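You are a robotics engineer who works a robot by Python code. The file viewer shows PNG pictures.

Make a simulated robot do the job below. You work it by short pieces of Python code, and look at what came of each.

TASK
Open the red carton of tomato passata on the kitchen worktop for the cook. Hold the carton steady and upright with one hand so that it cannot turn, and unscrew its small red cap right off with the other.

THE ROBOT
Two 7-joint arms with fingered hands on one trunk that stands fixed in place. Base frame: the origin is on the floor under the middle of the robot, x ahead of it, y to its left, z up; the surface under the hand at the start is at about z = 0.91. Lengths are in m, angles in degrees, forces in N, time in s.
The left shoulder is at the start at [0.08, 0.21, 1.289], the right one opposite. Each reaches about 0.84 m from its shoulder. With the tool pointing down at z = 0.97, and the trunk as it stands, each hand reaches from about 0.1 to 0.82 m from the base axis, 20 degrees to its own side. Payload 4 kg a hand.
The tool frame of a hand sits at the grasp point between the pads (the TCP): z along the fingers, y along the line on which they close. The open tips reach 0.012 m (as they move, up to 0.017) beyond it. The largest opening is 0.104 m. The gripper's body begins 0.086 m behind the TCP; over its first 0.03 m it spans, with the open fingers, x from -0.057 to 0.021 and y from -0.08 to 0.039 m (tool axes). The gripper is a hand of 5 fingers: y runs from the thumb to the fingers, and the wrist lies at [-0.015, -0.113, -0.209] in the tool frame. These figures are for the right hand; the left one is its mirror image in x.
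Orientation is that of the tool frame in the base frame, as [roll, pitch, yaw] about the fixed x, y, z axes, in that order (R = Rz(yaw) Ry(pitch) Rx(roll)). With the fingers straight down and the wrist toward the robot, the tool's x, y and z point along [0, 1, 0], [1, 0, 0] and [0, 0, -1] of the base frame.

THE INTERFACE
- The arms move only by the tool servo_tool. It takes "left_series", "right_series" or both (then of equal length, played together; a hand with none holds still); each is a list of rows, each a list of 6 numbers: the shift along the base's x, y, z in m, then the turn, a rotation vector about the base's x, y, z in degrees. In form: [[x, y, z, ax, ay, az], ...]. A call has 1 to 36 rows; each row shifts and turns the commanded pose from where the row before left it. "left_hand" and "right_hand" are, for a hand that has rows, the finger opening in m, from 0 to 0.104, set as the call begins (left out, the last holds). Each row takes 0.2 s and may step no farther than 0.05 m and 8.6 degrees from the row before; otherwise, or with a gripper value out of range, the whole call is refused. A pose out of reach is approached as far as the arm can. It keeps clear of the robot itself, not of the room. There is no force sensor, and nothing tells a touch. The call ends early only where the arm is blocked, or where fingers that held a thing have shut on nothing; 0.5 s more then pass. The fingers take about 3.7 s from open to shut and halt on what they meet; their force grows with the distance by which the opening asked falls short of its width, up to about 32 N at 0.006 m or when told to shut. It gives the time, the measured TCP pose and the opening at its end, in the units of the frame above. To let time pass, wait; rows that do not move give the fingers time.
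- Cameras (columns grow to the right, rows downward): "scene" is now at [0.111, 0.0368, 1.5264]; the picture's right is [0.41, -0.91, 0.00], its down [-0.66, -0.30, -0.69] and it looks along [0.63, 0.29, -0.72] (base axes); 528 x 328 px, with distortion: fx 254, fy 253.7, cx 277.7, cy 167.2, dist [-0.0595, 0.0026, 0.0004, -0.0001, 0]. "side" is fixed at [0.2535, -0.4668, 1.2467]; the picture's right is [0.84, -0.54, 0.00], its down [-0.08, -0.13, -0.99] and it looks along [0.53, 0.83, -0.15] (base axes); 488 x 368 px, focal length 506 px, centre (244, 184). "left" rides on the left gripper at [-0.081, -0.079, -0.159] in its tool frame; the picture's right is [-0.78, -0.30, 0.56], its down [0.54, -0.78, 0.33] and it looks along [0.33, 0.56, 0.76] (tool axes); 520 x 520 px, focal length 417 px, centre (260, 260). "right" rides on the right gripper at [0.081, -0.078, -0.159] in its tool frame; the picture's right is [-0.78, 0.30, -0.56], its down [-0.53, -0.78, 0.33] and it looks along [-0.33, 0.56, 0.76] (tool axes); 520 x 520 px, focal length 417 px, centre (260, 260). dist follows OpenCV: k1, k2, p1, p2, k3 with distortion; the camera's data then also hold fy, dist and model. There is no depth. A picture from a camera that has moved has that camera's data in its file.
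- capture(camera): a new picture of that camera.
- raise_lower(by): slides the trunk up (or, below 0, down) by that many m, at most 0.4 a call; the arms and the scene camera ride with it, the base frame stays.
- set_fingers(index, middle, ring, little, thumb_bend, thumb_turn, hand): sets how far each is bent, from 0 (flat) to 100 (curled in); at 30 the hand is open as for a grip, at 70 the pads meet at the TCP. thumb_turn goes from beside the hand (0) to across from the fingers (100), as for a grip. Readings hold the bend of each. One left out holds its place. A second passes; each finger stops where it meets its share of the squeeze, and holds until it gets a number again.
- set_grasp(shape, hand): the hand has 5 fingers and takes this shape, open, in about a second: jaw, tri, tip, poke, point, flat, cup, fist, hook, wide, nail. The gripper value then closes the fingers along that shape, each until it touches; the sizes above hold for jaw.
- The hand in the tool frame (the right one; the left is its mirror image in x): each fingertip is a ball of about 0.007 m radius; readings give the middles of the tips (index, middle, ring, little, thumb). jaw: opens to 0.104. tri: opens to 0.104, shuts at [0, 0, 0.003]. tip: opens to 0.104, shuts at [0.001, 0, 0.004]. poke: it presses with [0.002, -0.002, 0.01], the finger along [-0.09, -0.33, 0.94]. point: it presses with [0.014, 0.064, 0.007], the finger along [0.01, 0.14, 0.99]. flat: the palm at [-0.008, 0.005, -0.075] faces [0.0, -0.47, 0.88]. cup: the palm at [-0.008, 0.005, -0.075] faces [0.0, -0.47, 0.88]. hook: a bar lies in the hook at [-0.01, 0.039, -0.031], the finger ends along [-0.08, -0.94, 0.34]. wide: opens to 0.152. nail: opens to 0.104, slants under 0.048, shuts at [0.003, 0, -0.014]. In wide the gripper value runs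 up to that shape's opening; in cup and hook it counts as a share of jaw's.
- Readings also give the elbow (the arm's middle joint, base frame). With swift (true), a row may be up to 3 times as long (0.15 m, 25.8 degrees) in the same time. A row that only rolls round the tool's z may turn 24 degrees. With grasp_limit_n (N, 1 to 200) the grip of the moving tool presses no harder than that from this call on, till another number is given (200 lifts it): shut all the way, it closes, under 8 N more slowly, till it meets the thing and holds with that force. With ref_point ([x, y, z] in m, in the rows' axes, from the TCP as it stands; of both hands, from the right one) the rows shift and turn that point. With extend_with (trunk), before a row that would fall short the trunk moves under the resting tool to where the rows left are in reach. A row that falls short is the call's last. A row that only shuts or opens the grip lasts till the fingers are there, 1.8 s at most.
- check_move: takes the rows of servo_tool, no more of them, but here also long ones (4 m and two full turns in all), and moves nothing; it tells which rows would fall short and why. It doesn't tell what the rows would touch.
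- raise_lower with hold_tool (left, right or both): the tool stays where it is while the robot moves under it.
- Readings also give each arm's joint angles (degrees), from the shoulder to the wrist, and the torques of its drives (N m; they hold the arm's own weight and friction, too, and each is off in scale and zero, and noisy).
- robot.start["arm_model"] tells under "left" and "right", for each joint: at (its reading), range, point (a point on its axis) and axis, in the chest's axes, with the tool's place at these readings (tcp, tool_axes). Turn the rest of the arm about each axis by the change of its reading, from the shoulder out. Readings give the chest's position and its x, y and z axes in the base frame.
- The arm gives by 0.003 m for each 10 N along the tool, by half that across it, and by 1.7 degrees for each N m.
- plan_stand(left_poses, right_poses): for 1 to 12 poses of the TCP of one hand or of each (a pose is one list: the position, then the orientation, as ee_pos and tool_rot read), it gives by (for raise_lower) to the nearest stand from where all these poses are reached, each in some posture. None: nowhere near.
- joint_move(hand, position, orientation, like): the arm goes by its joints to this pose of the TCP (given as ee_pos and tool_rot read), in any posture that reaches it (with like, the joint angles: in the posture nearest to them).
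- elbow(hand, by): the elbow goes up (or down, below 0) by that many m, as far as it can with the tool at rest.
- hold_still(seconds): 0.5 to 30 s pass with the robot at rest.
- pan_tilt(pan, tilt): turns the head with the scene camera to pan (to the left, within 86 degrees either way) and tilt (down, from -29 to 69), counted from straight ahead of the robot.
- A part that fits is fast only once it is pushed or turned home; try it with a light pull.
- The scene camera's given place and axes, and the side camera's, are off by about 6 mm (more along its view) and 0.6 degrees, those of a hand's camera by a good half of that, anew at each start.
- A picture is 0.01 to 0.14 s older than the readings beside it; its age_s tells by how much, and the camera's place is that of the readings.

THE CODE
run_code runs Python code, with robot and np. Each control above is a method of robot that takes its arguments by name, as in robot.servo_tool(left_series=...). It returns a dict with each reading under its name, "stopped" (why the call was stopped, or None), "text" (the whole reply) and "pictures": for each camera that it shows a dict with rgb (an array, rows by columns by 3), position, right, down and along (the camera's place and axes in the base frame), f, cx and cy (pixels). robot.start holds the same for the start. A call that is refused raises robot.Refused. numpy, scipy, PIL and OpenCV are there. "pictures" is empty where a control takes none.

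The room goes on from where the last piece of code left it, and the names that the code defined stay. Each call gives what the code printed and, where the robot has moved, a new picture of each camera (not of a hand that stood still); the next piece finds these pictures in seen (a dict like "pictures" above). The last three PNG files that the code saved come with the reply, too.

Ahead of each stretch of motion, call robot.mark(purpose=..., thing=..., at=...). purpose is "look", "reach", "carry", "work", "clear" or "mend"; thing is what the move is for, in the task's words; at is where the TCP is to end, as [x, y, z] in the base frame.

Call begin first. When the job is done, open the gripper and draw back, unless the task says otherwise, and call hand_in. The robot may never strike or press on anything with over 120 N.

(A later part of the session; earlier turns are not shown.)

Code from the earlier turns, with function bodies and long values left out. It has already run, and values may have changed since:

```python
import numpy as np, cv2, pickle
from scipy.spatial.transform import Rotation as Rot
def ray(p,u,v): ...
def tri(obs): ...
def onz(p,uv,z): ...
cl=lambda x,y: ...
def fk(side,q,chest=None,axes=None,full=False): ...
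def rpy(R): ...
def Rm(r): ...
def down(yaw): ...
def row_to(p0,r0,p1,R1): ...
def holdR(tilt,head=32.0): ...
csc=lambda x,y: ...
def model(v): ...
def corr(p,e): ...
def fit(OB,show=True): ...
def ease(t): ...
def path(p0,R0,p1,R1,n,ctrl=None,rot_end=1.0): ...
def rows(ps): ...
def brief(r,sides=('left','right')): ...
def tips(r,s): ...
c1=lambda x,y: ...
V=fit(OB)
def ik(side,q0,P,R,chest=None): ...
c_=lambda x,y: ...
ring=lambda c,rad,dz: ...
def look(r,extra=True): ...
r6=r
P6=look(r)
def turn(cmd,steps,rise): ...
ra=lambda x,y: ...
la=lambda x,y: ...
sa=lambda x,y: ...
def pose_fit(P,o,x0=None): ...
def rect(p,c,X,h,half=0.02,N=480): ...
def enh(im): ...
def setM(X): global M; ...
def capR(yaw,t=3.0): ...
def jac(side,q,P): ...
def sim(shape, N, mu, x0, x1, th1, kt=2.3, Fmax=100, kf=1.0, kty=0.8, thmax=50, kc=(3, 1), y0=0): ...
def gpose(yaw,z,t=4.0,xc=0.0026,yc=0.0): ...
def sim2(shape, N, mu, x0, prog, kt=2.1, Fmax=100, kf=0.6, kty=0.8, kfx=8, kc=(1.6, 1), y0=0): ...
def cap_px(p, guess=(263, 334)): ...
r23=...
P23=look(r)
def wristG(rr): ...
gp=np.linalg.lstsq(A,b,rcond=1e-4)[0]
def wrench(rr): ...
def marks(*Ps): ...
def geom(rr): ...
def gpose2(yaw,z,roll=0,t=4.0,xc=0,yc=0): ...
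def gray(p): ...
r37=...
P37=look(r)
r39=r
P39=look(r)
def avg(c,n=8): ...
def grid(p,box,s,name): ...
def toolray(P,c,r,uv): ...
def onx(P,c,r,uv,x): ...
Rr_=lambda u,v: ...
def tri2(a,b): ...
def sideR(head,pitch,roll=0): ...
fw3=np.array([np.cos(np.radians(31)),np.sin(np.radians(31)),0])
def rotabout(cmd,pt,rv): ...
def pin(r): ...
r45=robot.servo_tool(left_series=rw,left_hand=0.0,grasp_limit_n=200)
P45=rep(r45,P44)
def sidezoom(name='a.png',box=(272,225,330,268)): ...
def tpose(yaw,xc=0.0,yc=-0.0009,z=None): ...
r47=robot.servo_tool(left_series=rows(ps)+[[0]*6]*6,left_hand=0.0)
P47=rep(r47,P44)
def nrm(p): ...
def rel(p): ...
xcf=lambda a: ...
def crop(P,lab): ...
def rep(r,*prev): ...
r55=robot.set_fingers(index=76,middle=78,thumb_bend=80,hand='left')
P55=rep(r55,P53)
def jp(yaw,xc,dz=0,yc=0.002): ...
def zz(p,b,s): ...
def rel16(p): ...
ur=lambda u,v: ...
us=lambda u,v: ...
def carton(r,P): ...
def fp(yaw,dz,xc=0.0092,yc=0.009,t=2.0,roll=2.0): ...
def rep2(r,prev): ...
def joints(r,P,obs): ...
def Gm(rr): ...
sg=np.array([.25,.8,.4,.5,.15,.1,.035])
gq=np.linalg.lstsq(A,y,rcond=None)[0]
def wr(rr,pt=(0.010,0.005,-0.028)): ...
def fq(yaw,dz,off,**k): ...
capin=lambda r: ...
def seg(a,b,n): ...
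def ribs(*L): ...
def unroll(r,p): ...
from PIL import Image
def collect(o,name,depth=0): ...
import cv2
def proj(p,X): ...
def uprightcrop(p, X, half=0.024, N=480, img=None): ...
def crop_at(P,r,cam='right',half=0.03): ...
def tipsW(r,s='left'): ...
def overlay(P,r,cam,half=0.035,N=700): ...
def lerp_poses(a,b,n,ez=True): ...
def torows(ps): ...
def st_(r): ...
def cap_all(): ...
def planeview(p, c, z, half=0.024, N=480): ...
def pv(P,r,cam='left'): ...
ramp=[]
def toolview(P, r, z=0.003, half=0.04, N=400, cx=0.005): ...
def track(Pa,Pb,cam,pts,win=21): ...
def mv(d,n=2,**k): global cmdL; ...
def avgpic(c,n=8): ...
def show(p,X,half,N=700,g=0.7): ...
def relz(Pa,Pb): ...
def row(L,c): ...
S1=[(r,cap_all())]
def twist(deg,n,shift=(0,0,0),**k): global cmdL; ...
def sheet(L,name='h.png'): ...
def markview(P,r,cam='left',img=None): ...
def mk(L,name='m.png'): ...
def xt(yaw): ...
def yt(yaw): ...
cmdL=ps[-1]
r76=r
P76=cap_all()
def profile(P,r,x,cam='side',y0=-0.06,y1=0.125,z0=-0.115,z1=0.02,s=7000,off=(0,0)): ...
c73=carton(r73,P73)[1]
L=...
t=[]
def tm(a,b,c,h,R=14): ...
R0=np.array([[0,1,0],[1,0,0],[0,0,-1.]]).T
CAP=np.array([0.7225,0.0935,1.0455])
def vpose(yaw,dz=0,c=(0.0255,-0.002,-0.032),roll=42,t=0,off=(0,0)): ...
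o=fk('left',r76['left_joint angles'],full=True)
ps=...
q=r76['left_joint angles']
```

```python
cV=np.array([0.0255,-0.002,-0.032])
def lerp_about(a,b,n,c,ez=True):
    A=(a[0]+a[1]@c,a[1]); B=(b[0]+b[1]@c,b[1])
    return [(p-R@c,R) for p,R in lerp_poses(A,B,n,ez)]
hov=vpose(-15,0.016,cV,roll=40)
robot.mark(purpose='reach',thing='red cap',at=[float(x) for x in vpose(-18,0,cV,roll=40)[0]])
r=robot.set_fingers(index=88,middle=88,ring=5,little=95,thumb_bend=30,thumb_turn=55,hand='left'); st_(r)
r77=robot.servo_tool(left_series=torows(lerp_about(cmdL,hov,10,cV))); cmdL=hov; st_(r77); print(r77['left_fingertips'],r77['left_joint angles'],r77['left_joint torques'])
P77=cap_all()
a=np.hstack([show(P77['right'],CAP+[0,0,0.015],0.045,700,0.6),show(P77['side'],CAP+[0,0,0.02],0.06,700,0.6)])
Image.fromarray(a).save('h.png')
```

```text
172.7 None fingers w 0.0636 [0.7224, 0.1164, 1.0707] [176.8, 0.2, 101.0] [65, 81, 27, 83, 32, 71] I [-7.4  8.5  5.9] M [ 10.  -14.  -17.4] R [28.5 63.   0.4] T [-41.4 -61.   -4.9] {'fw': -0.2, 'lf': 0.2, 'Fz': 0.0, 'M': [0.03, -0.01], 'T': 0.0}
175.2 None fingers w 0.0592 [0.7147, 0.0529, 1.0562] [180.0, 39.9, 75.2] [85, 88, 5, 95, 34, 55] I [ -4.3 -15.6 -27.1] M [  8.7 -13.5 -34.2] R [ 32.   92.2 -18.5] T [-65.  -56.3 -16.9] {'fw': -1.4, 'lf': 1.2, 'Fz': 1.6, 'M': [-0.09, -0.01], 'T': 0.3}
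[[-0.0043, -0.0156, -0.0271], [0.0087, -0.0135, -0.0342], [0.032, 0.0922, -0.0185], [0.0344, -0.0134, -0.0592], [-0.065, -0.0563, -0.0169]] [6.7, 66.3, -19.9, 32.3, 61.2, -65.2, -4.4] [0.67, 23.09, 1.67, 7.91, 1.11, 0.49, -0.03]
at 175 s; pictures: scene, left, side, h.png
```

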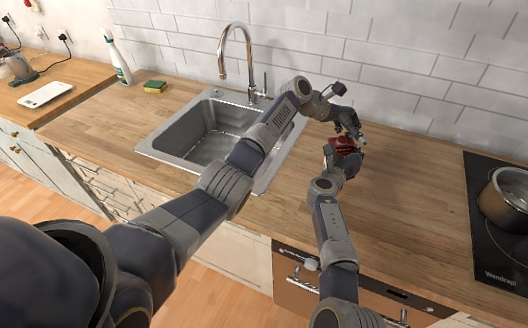

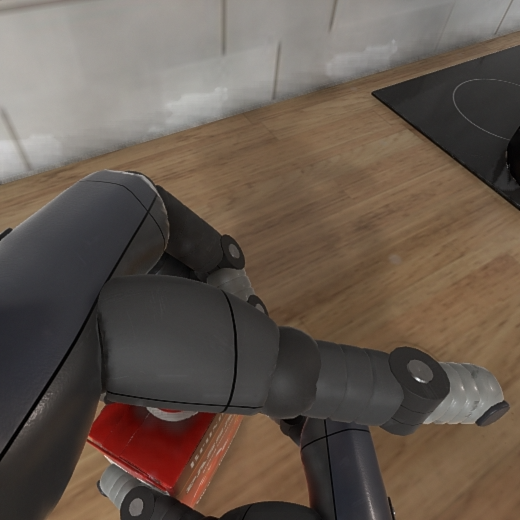

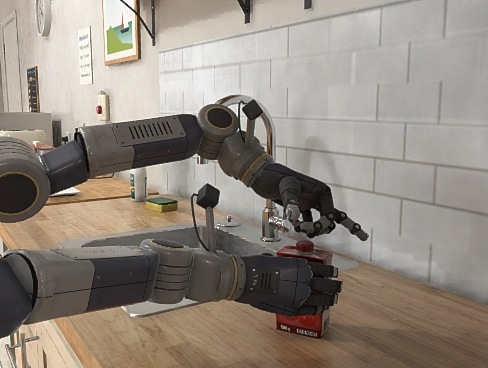

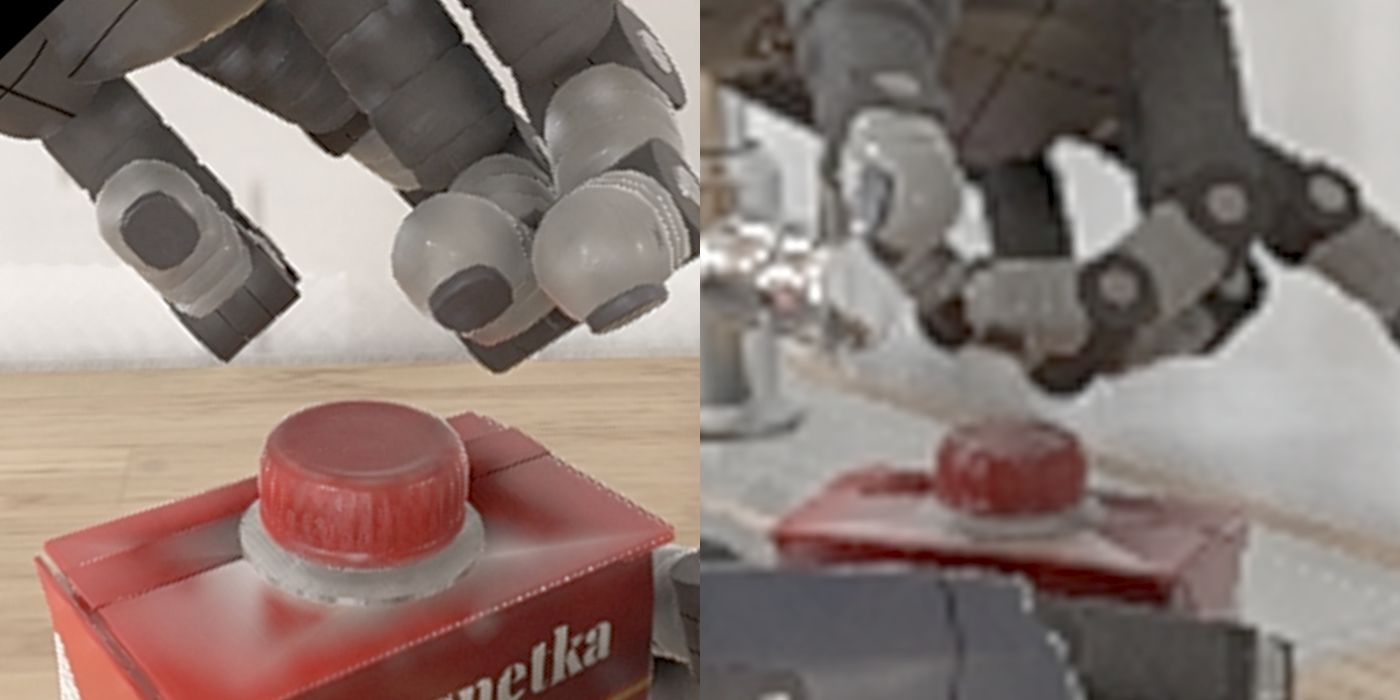

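```python
cV=np.array([0.0258,-0.001,-0.0325])
def vcmd(yaw,P,off=(0,0),roll=40):
    p,R=vpose(yaw,0,cV,roll=roll,off=off)
    _,R2=vpose(yaw,0,cV,roll=roll+0.05*max(P,0))
    return (p+np.array([-0.00004*max(P,0),0.00004*max(P,0),-0.00055*P]),R2)
def vrep(r,P_,ref=None):
    f=np.array(r['left_fingertips'])*1000
    Xc_,c=carton(r,P_); cw=c-c73+np.array([0.7225,0.0955,1.0455]); R=Rm(r['left_tool_rot'])
    print('cap in tool',(R.T@(cw-np.array(r['left_ee_pos']))*1000).round(1),'cap',cw.round(4),'carton tilt',Xc_[3:].round(1))
    print('Vpt',(np.array(r['left_ee_pos'])+R@cV).round(4),'pos-cmd',((np.array(r['left_ee_pos'])-cmdL[0])*1000).round(1),'rot-cmd',Rot.from_matrix(R@cmdL[1].T).as_rotvec(degrees=True).round(1))
    print('L',f[3].round(1),'tau',r['left_joint torques'],'q',r['left_joint angles'],wr(r,tuple(cV)),'R',r['right_ee_pos'],r['right_tool_rot'],r['right_joint torques'][4:])
def vsheet(L,name='h.png'):
    a=np.vstack([np.hstack([show(P_['right'],CAP+[0,0,0.005],0.033,560,0.6) for r_,P_ in L]),np.hstack([show(P_['side'],CAP+[-0.005,0.005,0.012],0.045,560,0.6) for r_,P_ in L])])
    Image.fromarray(a).save(name)
a=vcmd(-20,-3); b=vcmd(-20,25)
ps=lerp_about(cmdL,a,3,cV,False)+lerp_poses(a,b,3,False)[1:]
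r=robot.servo_tool(left_series=torows(ps)); cmdL=b; st_(r); V=[(r,cap_all())]; vrep(*V[-1]); vsheet([(r77,P77)]+V)
```

```text
176.9 None fingers w 0.0604 [0.7108, 0.0563, 1.0394] [178.5, 39.9, 69.6] [88, 88, 5, 95, 34, 55] I [ -3.9 -15.7 -32.3] M [  9.3 -14.4 -33.7] R [ 32.   92.2 -18.5] T [-65.  -56.3 -16.9] {'fw': -0.5, 'lf': -3.5, 'Fz': -26.5, 'M': [-0.25, -0.03], 'T': 1.33}
Traceback (most recent call last):
  File "code136", line 17, in <module>
    r=robot.servo_tool(left_series=torows(ps)); cmdL=b; st_(r); V=[(r,cap_all())]; vrep(*V[-1]); vsheet([(r77,P77)]+V)
                                                                                   ~~~~^^^^^^^^
  File "code136", line 8, in vrep
    Xc_,c=carton(r,P_); cw=c-c73+np.array([0.7225,0.0955,1.0455]); R=Rm(r['left_tool_rot'])
          ~~~~~~^^^^^^
  File "code88", line 3, in carton
    v=rel16(P['right'])[0];Q=Rot.from_rotvec(v[3:],degrees=True).as_matrix()
      ~~~~~^^^^^^^^^^^^
  File "code86", line 4, in rel16
    pc=cam('right',P16['right'],V3)
TypeError: 'numpy.ndarray' object is not callable
at 177 s; pictures: scene, left, side
```

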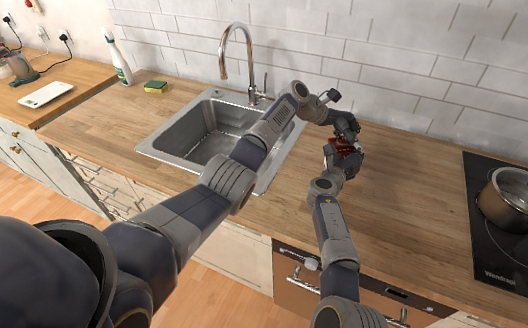

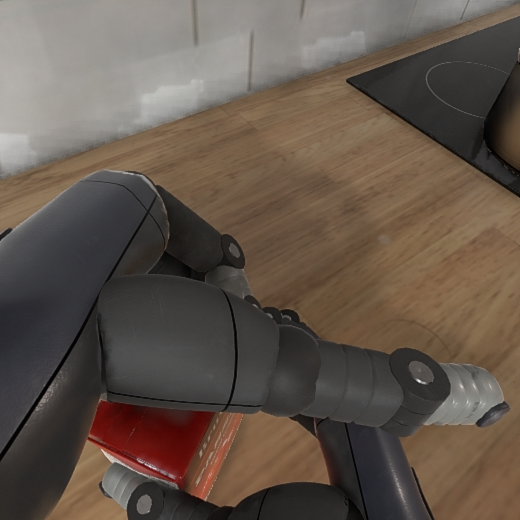

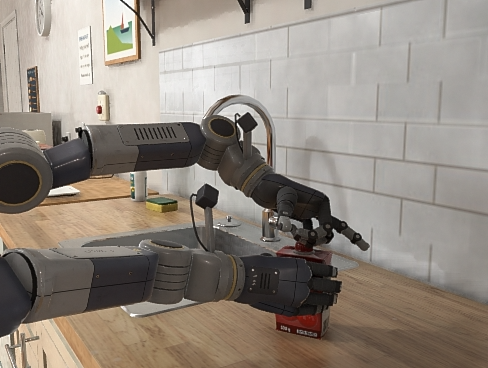

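```python
def vrep(r,P_,ref=None):
    f=np.array(r['left_fingertips'])*1000; R=Rm(r['left_tool_rot'])
    # shift of the carton's top front edge and of its foot, as seen by the right and the side camera (mm right, mm up)
    out=[]
    for c,X,h in (('right',CAP+[0,0,-0.022]-0.021*np.array(fw3),0.014),('side',np.r_[CAP[:2],0.93]+[-0.012,0,0],0.02)):
        a,b=[cv2.cvtColor(uprightcrop(Q[c],X,2*h,240),cv2.COLOR_RGB2GRAY) for Q in (P77,P_)]
        s=cv2.matchTemplate(b,a[60:180,60:180],cv2.TM_CCOEFF_NORMED); _,v,_,l=cv2.minMaxLoc(s)
        out.append(((np.array(l)-60)*[1,-1]*4*h/240*1000).round(1).tolist())
    print('cap in tool',(R.T@(CAP-np.array(r['left_ee_pos']))*1000).round(1),'carton top/foot shift',out)
    print('Vpt',(np.array(r['left_ee_pos'])+R@cV).round(4),'pos-cmd',((np.array(r['left_ee_pos'])-cmdL[0])*1000).round(1),'rot-cmd',Rot.from_matrix(R@cmdL[1].T).as_rotvec(degrees=True).round(1))
    print('L',f[3].round(1),'tau',r['left_joint torques'],'q',r['left_joint angles'],wr(r,tuple(cV)),'R',r['right_ee_pos'],r['right_tool_rot'],r['right_joint torques'][4:])
print(wr(r77,tuple(cV)))
vrep(*V[-1]); vsheet([(r77,P77)]+V)
```

```text
{'fw': -1.7, 'lf': 1.3, 'Fz': 1.5, 'M': [-0.11, -0.01], 'T': 0.28}
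cap in tool [ 26.   -1.2 -29.7] carton top/foot shift [[-1.2, -2.8], [0.0, -0.3]]
Vpt [0.7232 0.095  1.0478] pos-cmd [ 2.3  0.3 16. ] rot-cmd [ 0.9 -1.5  0.6]
L [ 32.3 -14.5 -59.2] tau [-0.01, 5.35, -2.21, -2.4, -2.89, 0.36, -0.15] q [5.7, 68.7, -17.8, 23.3, 64.6, -65.6, -15.3] {'fw': 4.2, 'lf': -5.6, 'Fz': -30.0, 'M': [-0.08, -0.02], 'T': 0.58} R [0.726, 0.0978, 0.9975] [177.4, -72.3, 33.4] [-0.17, 0.1, 0.24]
at 177 s; pictures: h.png
```

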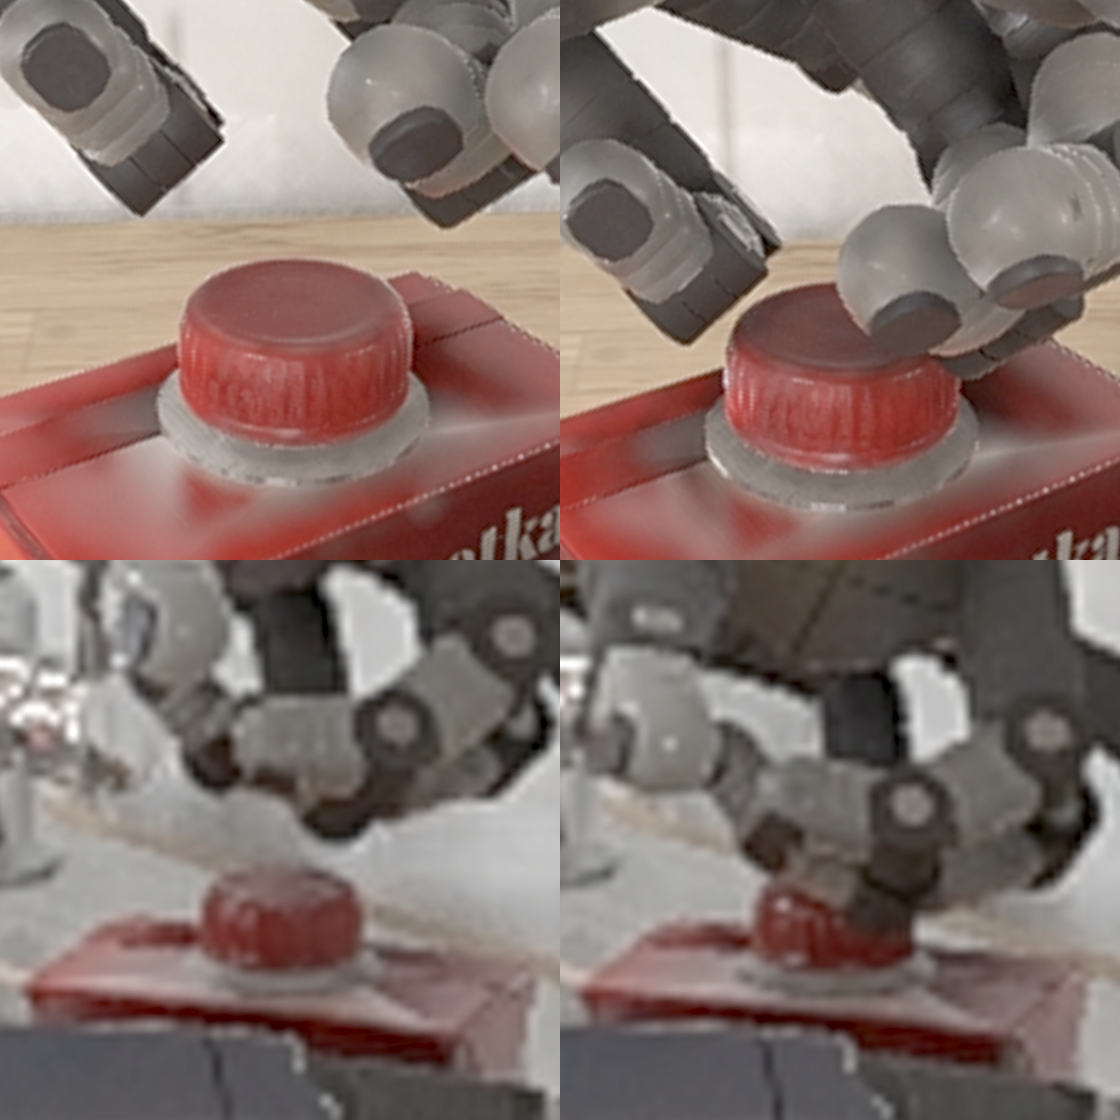

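```python
A={c:avgpic(c,4) for c in ('side','right','left')}
a=np.hstack([show(A['right'],CAP+[0,0.003,0.002],0.026,800,0.6),show(A['left'],CAP+[0,0.0,-0.005],0.04,800,0.6)])
Image.fromarray(a).save('h.png')
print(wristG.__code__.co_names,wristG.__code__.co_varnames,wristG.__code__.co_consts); print(np.round(gp,3)); print(np.round(gq,3), sg)
```

```text
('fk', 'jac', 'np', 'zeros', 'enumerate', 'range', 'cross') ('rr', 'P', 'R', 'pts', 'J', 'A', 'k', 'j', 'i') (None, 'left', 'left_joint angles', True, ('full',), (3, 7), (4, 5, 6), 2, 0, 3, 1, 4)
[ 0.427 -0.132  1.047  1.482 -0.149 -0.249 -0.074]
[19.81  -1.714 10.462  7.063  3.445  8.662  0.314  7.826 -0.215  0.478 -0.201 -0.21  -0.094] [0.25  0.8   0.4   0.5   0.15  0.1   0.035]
at 177 s; pictures: h.png
```

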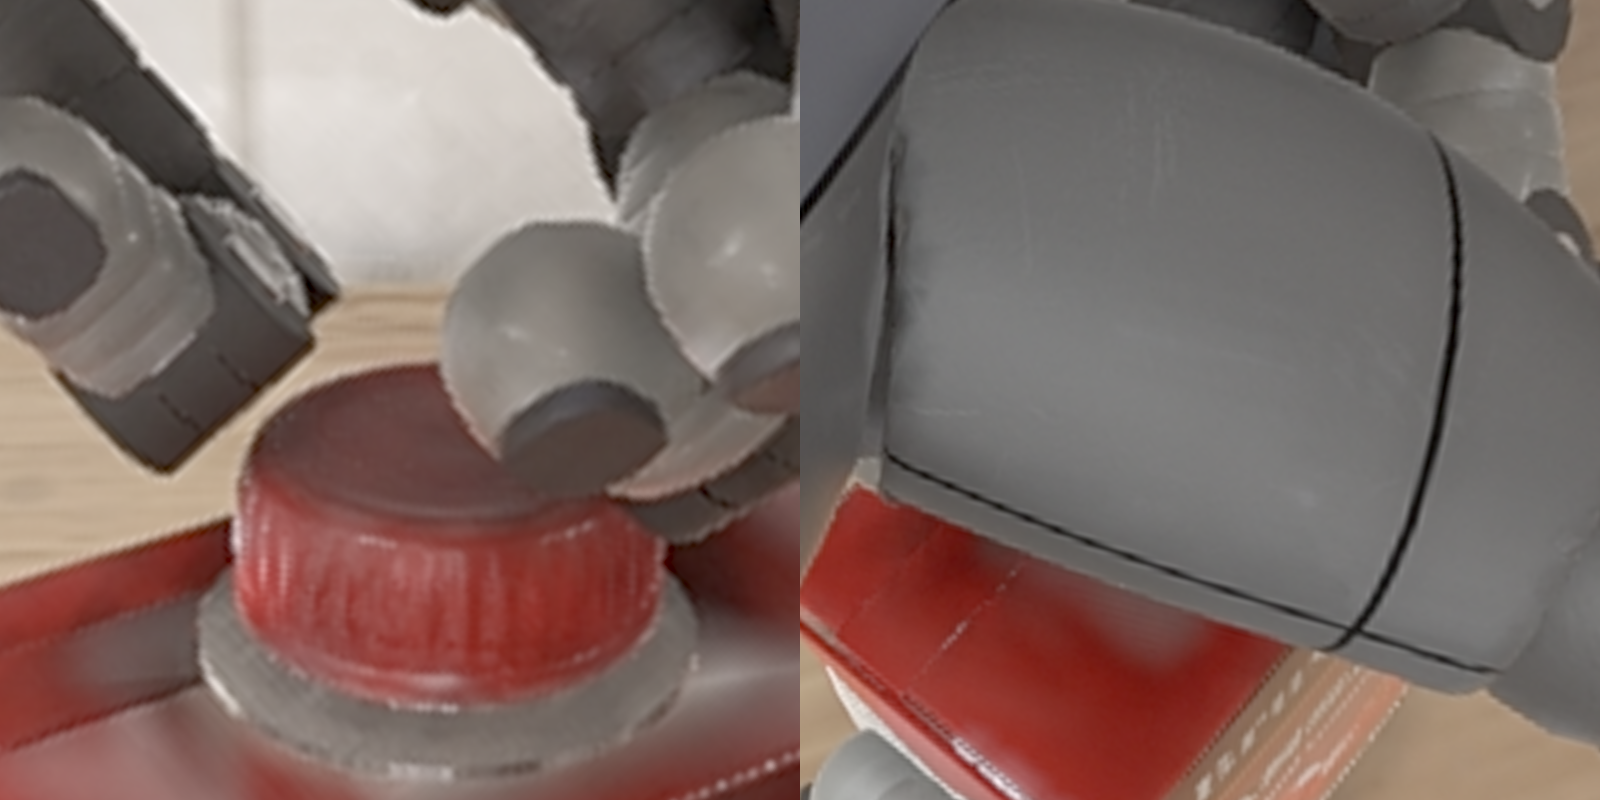

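```python
robot.mark(purpose='work',thing='red cap',at=[float(x) for x in vpose(12,0,cV,roll=40)[0]])
vs=np.array([-20,25,0,0.])
def vseg(b,n):
    global cmdL,vs
    b=np.array(b,float); ps=[cmdL]+[vcmd(*(lambda s:(s[0],s[1],s[2:]/1000))(vs+(b-vs)*i/n)) for i in range(1,n+1)]
    r=robot.servo_tool(left_series=torows(ps)); cmdL=ps[-1]; vs=b; st_(r); V.append((r,cap_all())); vrep(*V[-1]); return r
r=vseg((-4,42,-0.5,-2.0),5); vsheet(V[-2:])
```

```text
178.4 None fingers w 0.0601 [0.7242, 0.0551, 1.0387] [177.4, 40.8, 84.6] [88, 89, 5, 95, 34, 55] I [ -3.9 -15.7 -32.3] M [  6.2 -14.8 -36. ] R [ 32.   92.2 -18.5] T [-65.  -56.3 -16.9] {'fw': 1.5, 'lf': -8.9, 'Fz': -40.7, 'M': [-0.48, -0.02], 'T': 1.25}
cap in tool [ 24.4  -3.9 -30.2] carton top/foot shift [[1.2, -3.3], [0.7, -1.3]]
Vpt [0.7256 0.0959 1.0464] pos-cmd [ 5.7  2.5 24.6] rot-cmd [ 1.1 -2.   0.3]
L [ 34.7 -15.9 -58.9] tau [-1.63, -5.9, -4.47, -9.07, -3.42, -2.08, -0.38] q [8.0, 59.4, -23.1, 41.5, 55.5, -55.8, 8.3] {'fw': 7.8, 'lf': -11.3, 'Fz': -46.3, 'M': [-0.18, -0.04], 'T': 0.23} R [0.7251, 0.0978, 0.9992] [177.5, -72.2, 33.7] [-0.3, 0.22, 0.33]
at 178 s; pictures: scene, left, side, h.png
```

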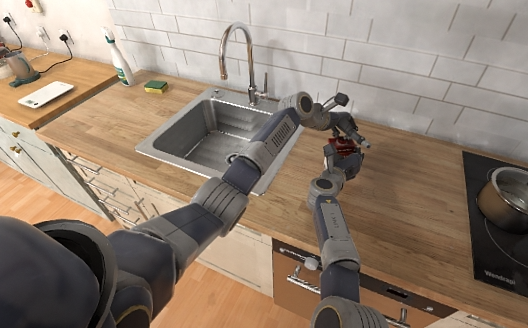

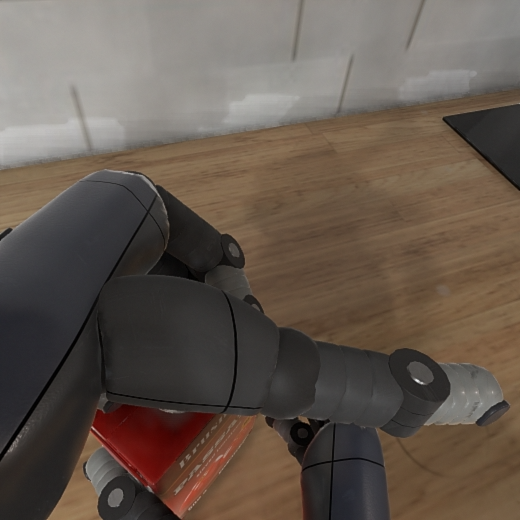

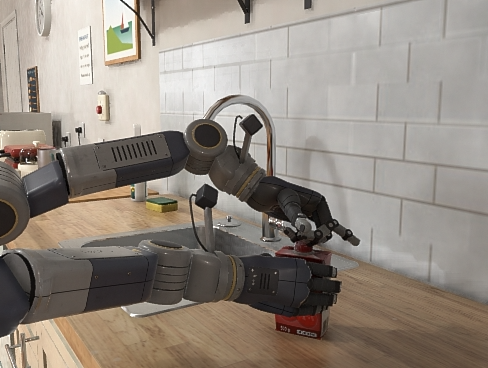

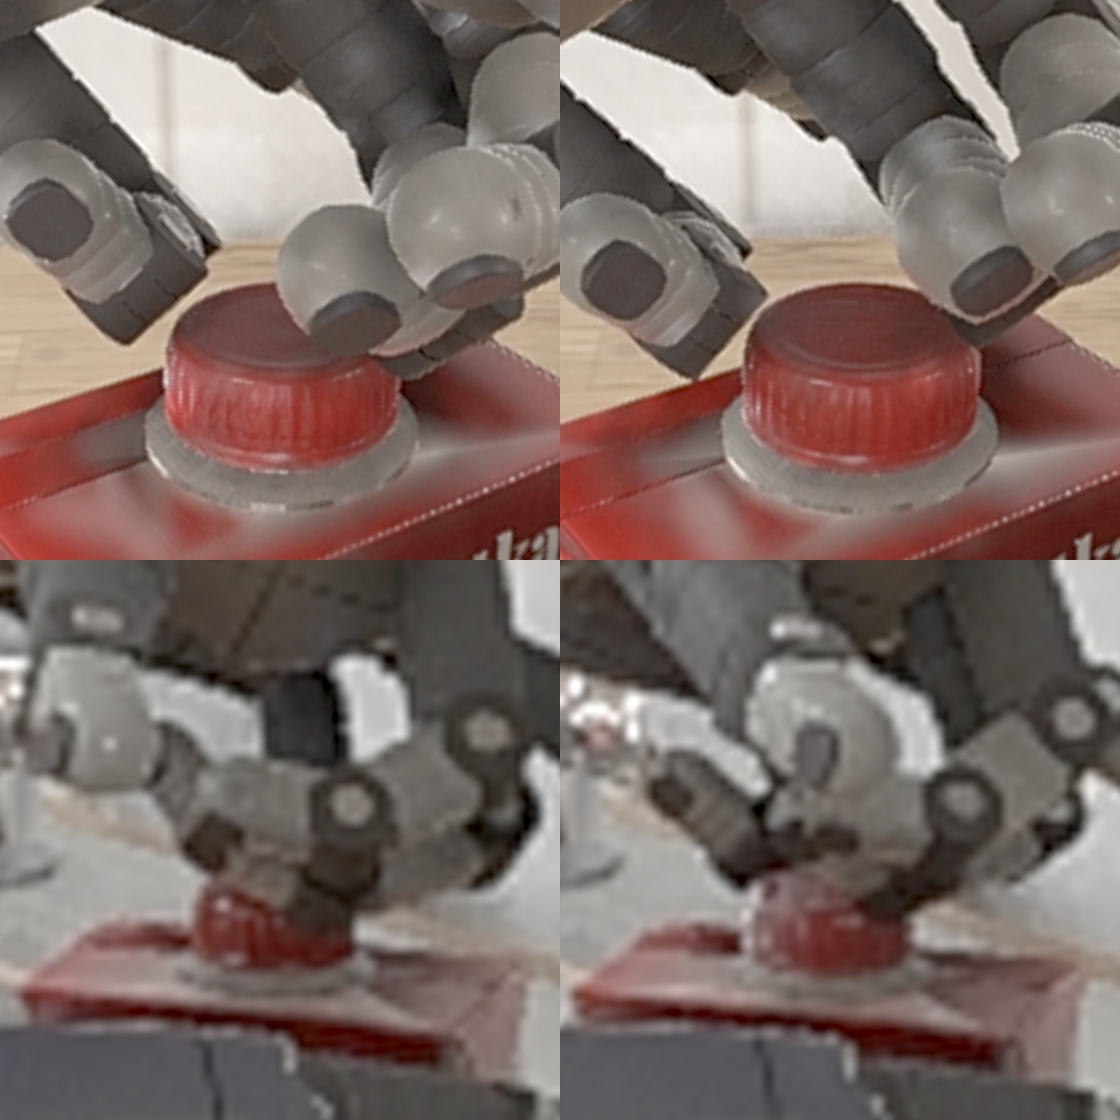

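```python
cF=np.array([0.0098,0.005,-0.0275])
def fcmd(yaw,P,off=(0,0),roll=6,t=1.0):
    p,R=vpose(yaw,0,cF,roll=roll,t=t,off=off); Pp=max(P,0)
    _,R2=vpose(yaw,0,cF,roll=roll-0.015*Pp,t=t-0.02*Pp)
    return (p+np.array([-0.00005*Pp,0.00006*Pp,-0.00055*P]),R2)
robot.mark(purpose='reach',thing='red cap',at=[float(x) for x in fcmd(-18,0)[0]])
a=vpose(-4,0.012,cV,roll=39); b=vpose(-16,0.046,cF,roll=6,t=1)
ps=lerp_poses(cmdL,a,3,False)+lerp_about(a,b,7,np.array([0.018,0,-0.03]))[1:]
r=robot.servo_tool(left_series=torows(ps)); cmdL=b; st_(r)
assert r['stopped'] is None and r['left_ee_pos'][2]>1.061
r=robot.set_fingers(index=97,middle=3,ring=95,little=100,thumb_bend=33,thumb_turn=20,hand='left'); st_(r)
r=robot.hold_still(seconds=0.9); st_(r); r78=r; P78=cap_all()
a=np.hstack([show(P78['right'],CAP+[0,0,0.025],0.05,700,0.6),show(P78['side'],CAP+[0,0,0.03],0.07,700,0.6)])
Image.fromarray(a).save('h.png')
```

```text
180.8 None fingers w 0.0601 [0.7145, 0.0814, 1.0662] [178.9, 6.1, 74.0] [88, 88, 5, 95, 34, 55] I [ -3.9 -15.7 -32.3] M [  9.2 -14.9 -34.4] R [ 32.   92.2 -18.5] T [-65.  -56.3 -16.9] {'fw': -0.4, 'lf': 0.3, 'Fz': 0.2, 'M': [-0.1, 0.03], 'T': -0.06}
182.1 None fingers w 0.0837 [0.7146, 0.0813, 1.0658] [178.9, 6.2, 74.0] [96, 59, 49, 100, 32, 19] I [ -4.7 -10.8 -51.9] M [10.1 23.5  0. ] R [30.6 31.8  3.4] T [-98.9 -38.5 -52.7] {'fw': -0.7, 'lf': 0.5, 'Fz': 0.7, 'M': [-0.04, 0.0], 'T': 0.09}
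183.0 None fingers w 0.0831 [0.7146, 0.0814, 1.0659] [178.9, 6.2, 74.0] [97, 21, 79, 100, 33, 19] I [ -5.6 -10.3 -52.9] M [11.4 74.4 -2.6] R [ 25.  -12.5 -16.6] T [-99.8 -38.6 -53.2] {'fw': -0.7, 'lf': -0.3, 'Fz': -0.1, 'M': [-0.0, 0.01], 'T': 0.04}
at 183 s; pictures: scene, left, side, h.png
```

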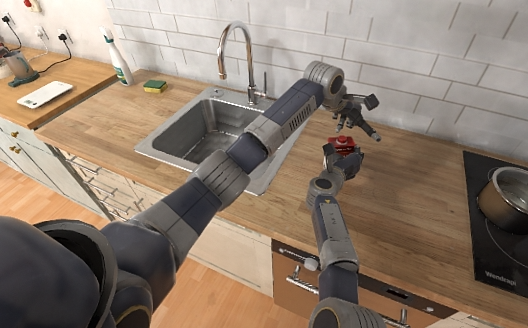

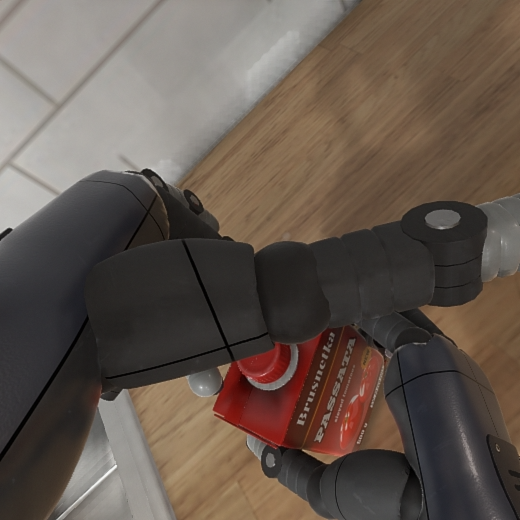

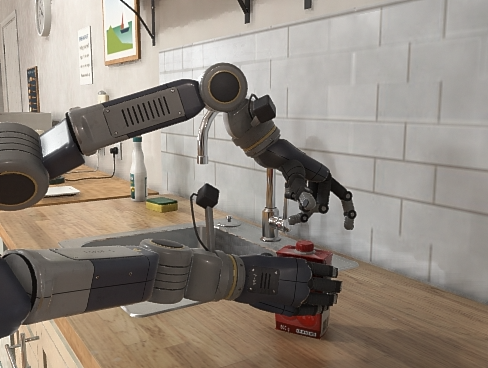

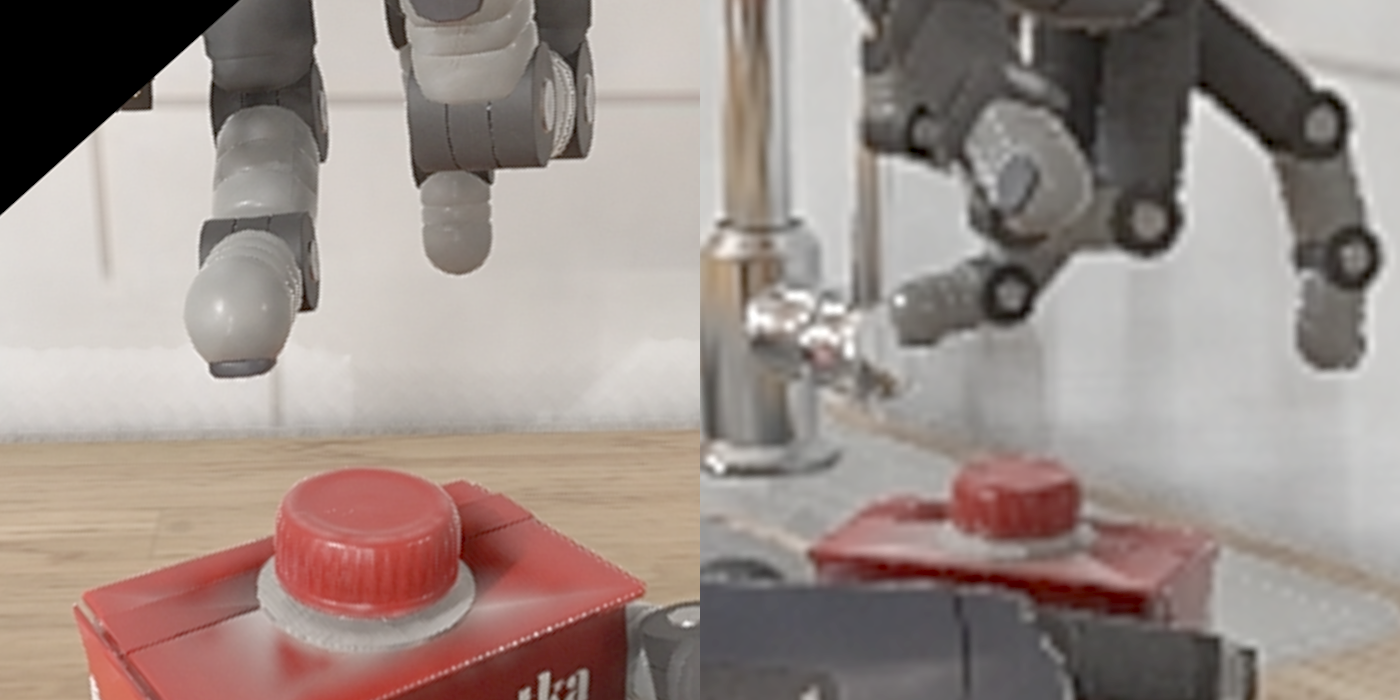

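```python
CAP=np.array([0.7225,0.093,1.0455]); cV=cF
a=fcmd(-18,-4); b=fcmd(-18,32)
ps=lerp_about(cmdL,a,7,cF)+lerp_poses(a,b,3,False)[1:]
r=robot.servo_tool(left_series=torows(ps)); cmdL=b; st_(r); V=[(r,cap_all())]; vrep(*V[-1])
vs=np.array([-18,32,0,0.]); vcmd=fcmd
vsheet([(r78,P78)]+V)
```

```text
185.5 None fingers w 0.0841 [0.7153, 0.0838, 1.0167] [178.0, 5.1, 71.8] [97, 3, 96, 100, 33, 19] I [ -3.   -8.7 -54.3] M [ 11.  102.2 -15.5] R [ 23.2 -15.2 -56.7] T [-99.2 -38.  -53.4] {'fw': 3.2, 'lf': -6.3, 'Fz': -27.2, 'M': [-0.31, 0.01], 'T': 0.17}
cap in tool [  8.4   5.  -29.5] carton top/foot shift [[-0.5, -3.5], [-1.7, -0.3]]
Vpt [0.723  0.0941 1.0434] pos-cmd [ 2.6 -0.5 15.2] rot-cmd [-0.1 -1.7 -0. ]
L [ 35.8 -10.6 -65.9] tau [-0.62, 5.38, -1.24, -1.25, 0.24, -0.82, 0.08] q [7.6, 64.3, -38.5, 45.0, 38.6, -62.0, 2.2] {'fw': 5.1, 'lf': -7.3, 'Fz': -27.5, 'M': [-0.26, -0.01], 'T': 0.05} R [0.7248, 0.0987, 0.9981] [178.0, -72.3, 32.8] [-0.42, 0.15, 0.22]
at 185 s; pictures: scene, left, side, h.png
```

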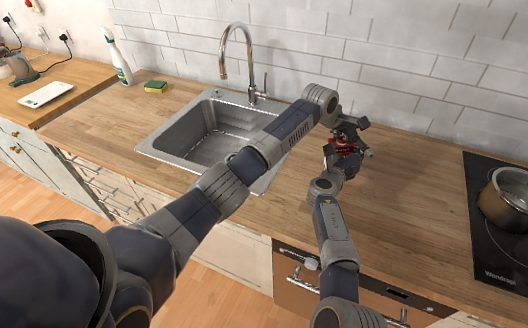

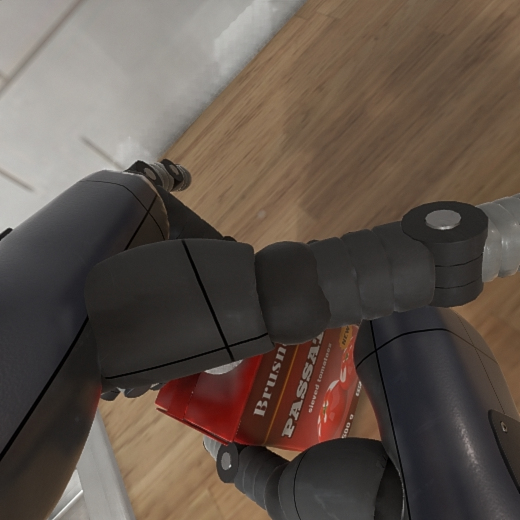

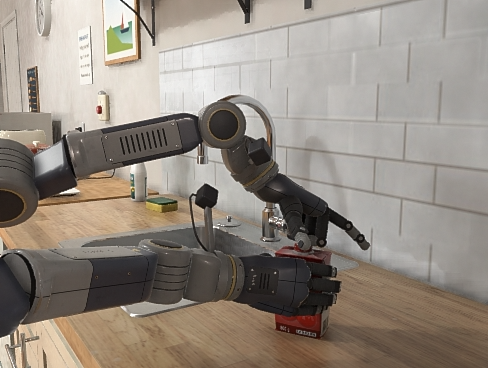

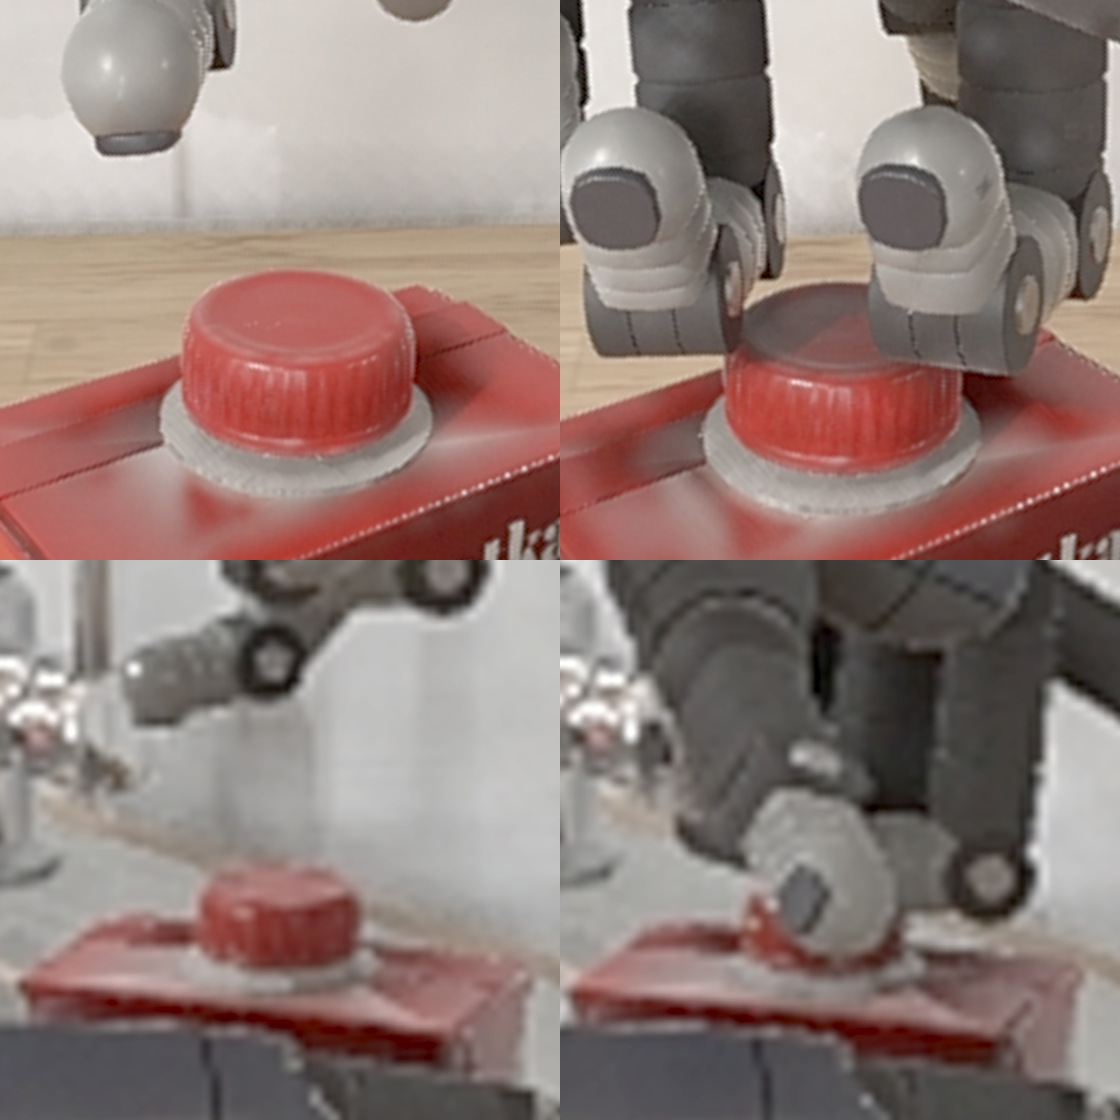

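```python
r=vseg((6,72,0,0),7); vsheet(V[-2:])
def ribview(L,name='u.png'):
    t=[]
    for r_,P_ in L:
        im=show(P_['right'],CAP+[0,0,-0.009],0.018,520,0.7)
        g=im[...,1].astype(np.float32)+im[...,2]; e=cv2.GaussianBlur(g,(0,0),2,sigmaY=6)-cv2.GaussianBlur(g,(0,0),12)
        t.append(np.vstack([im,np.dstack([np.clip(128+e*4,0,255).astype(np.uint8)]*3)]))
    Image.fromarray(np.hstack(t)).save(name)
ribview(V[-2:])
```

```text
187.4 None fingers w 0.081 [0.719, 0.0831, 1.0154] [177.3, 5.2, 95.4] [97, 3, 95, 100, 33, 19] I [ -6.9 -11.1 -53. ] M [ 11.  102.2 -15.5] R [ 23.9 -15.4 -54.9] T [-99.2 -38.  -53.4] {'fw': 17.4, 'lf': -18.3, 'Fz': -70.1, 'M': [-0.59, 0.1], 'T': -0.17}
cap in tool [  6.8   5.9 -30.6] carton top/foot shift [[0.7, -4.0], [0.7, -1.3]]
Vpt [0.7215 0.0957 1.0421] pos-cmd [ 3.3 -1.2 35.9] rot-cmd [ 0.  -3.1 -0.4]
L [ 35.8 -10.6 -65.9] tau [-0.27, -17.03, -4.42, -14.31, 2.42, -2.2, -0.07] q [3.8, 63.2, -40.8, 47.4, 19.3, -64.9, 35.0] {'fw': 20.8, 'lf': -19.6, 'Fz': -70.1, 'M': [-0.34, 0.03], 'T': -0.25} R [0.7255, 0.0977, 0.9981] [177.7, -72.3, 33.5] [-0.64, 0.19, 0.4]
at 187 s; pictures: scene, left, side, h.png, u.png
```

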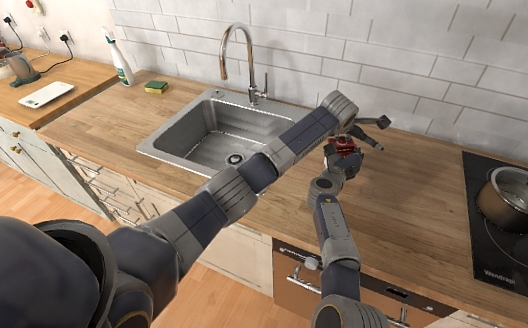

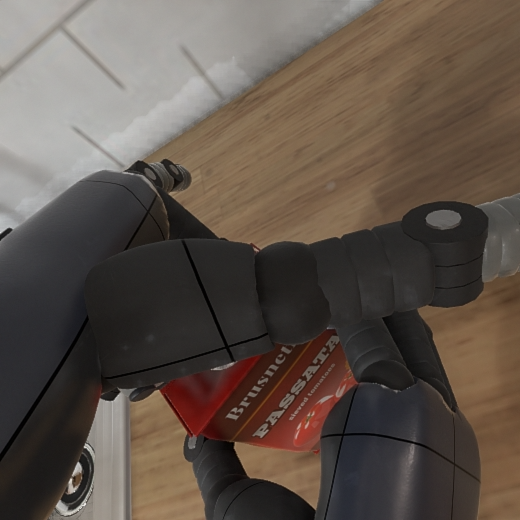

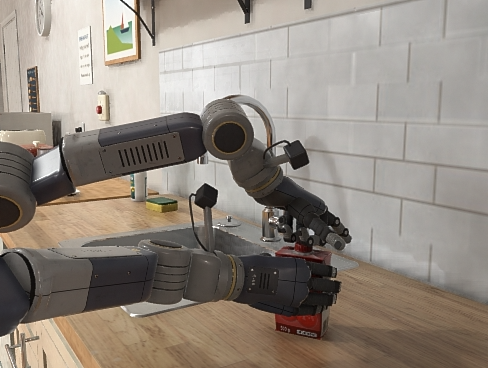

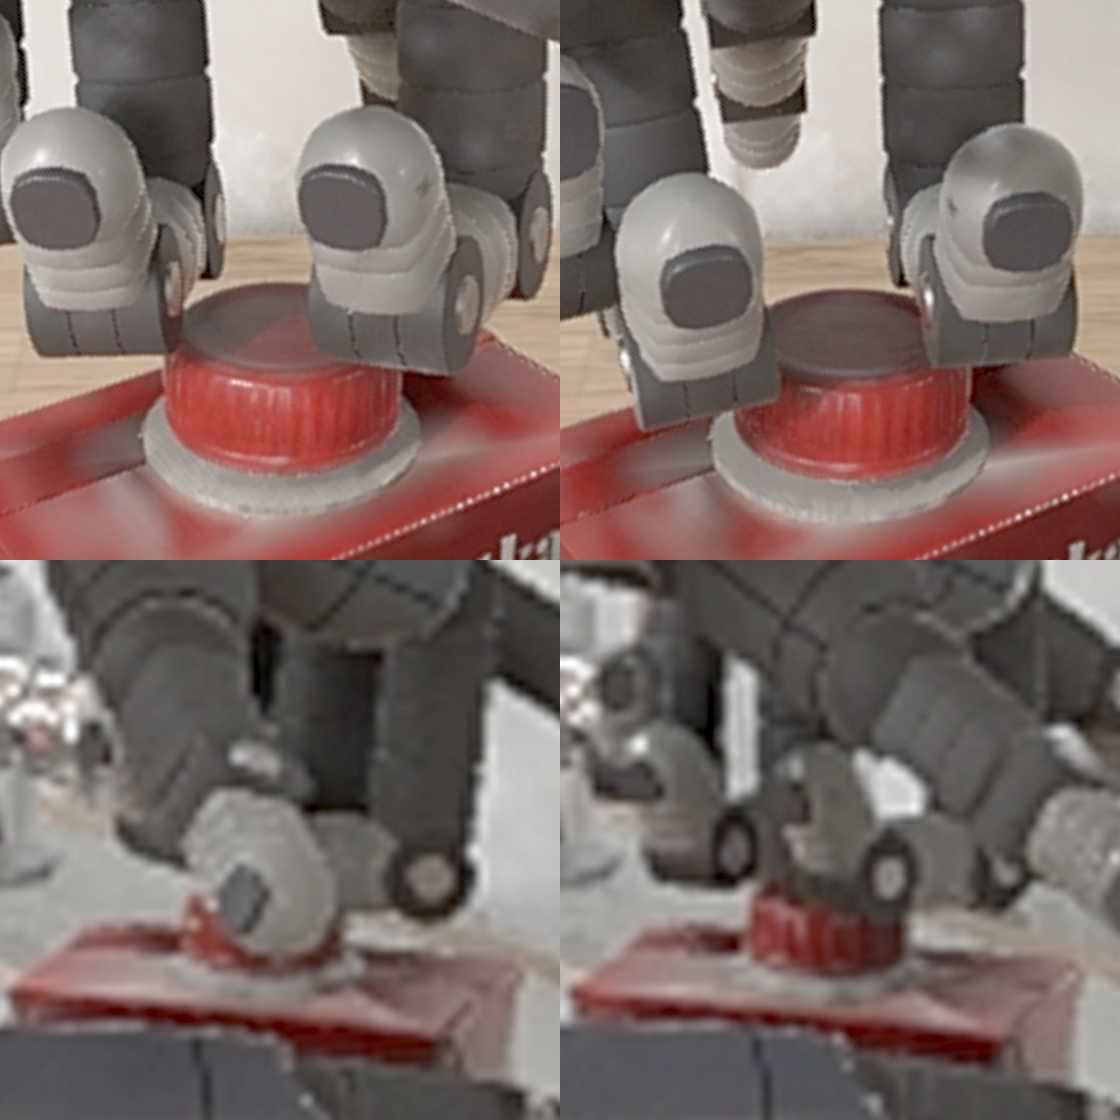

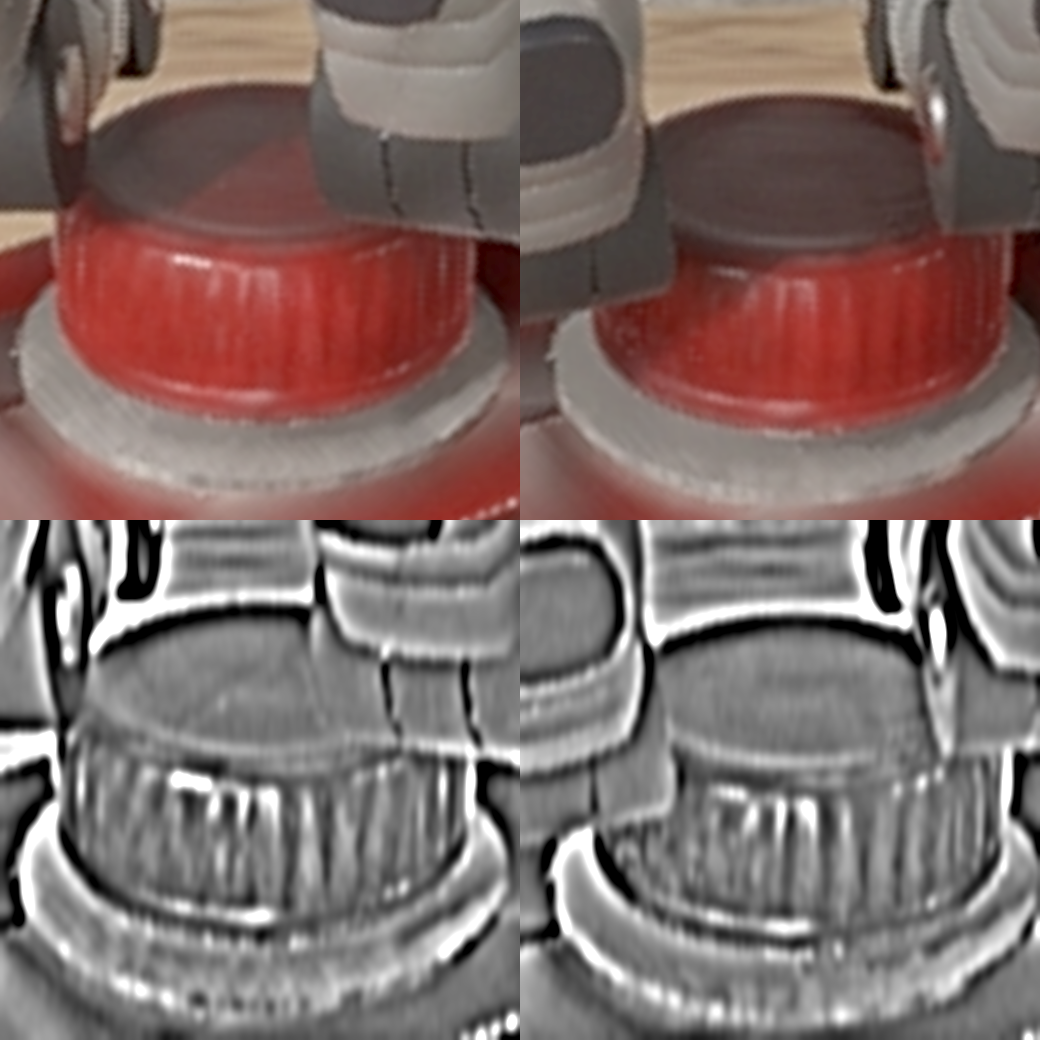

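```python
r=vseg((14,90,0,0),3); r=vseg((30,90,0,0),4); vsheet(V[-2:]); ribview(V[-3:])
```

```text
188.5 None fingers w 0.0802 [0.7258, 0.0823, 1.0121] [177.4, 6.0, 102.7] [100, 3, 97, 100, 33, 19] I [ -8.2 -10.9 -59.1] M [ 11.  102.2 -15.5] R [ 25.1 -17.3 -56.2] T [-99.2 -38.  -53.4] {'fw': 9.1, 'lf': -14.9, 'Fz': -81.1, 'M': [-0.62, 0.13], 'T': -0.26}
cap in tool [  7.6   0.7 -34.4] carton top/foot shift [[2.8, -3.5], [-0.3, -1.3]]
Vpt [0.7267 0.0955 1.0386] pos-cmd [ 9.2 -2.8 42.5] rot-cmd [-0.5 -3.6 -1. ]
L [ 35.8 -10.6 -65.9] tau [-2.38, -26.49, -4.89, -17.34, 4.94, -4.4, -0.35] q [1.5, 64.1, -40.7, 44.5, 14.9, -65.9, 43.9] {'fw': 10.8, 'lf': -14.4, 'Fz': -80.9, 'M': [-0.35, 0.06], 'T': -0.49} R [0.7237, 0.0972, 0.9992] [177.8, -72.3, 33.8] [-0.38, 0.61, 0.26]
189.5 stopped in row 3 (left hand): the arm was blocked; the commanded pose is now the measured one fingers w 0.0851 [0.7316, 0.0809, 1.0173] [177.1, 6.5, 109.0] [96, 3, 91, 100, 33, 18] I [ -3.8  -9.1 -52.4] M [ 11.  102.2 -15.5] R [ 24.6 -11.4 -47.2] T [-99.2 -38.  -53.4] {'fw': 5.0, 'lf': -4.1, 'Fz': -19.0, 'M': [-0.13, 0.01], 'T': -0.02}
cap in tool [ 11.1  -3.2 -29.8] carton top/foot shift [[1.6, 4.9], [-1.3, 1.7]]
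Vpt [0.7308 0.0942 1.0437] pos-cmd [11.2 -4.3 47.7] rot-cmd [ -0.2  -4.1 -10.7]
L [ 35.8 -10.6 -65.9] tau [0.7, 11.26, 1.1, 1.41, 0.24, -0.06, -0.05] q [-0.1, 65.0, -40.3, 44.5, 10.8, -69.1, 51.5] {'fw': 5.3, 'lf': -4.0, 'Fz': -18.7, 'M': [-0.06, -0.02], 'T': -0.04} R [0.7296, 0.095, 0.9975] [176.2, -72.3, 35.6] [0.04, 0.65, 0.09]
at 190 s; pictures: scene, right, left, side, h.png, u.png
```

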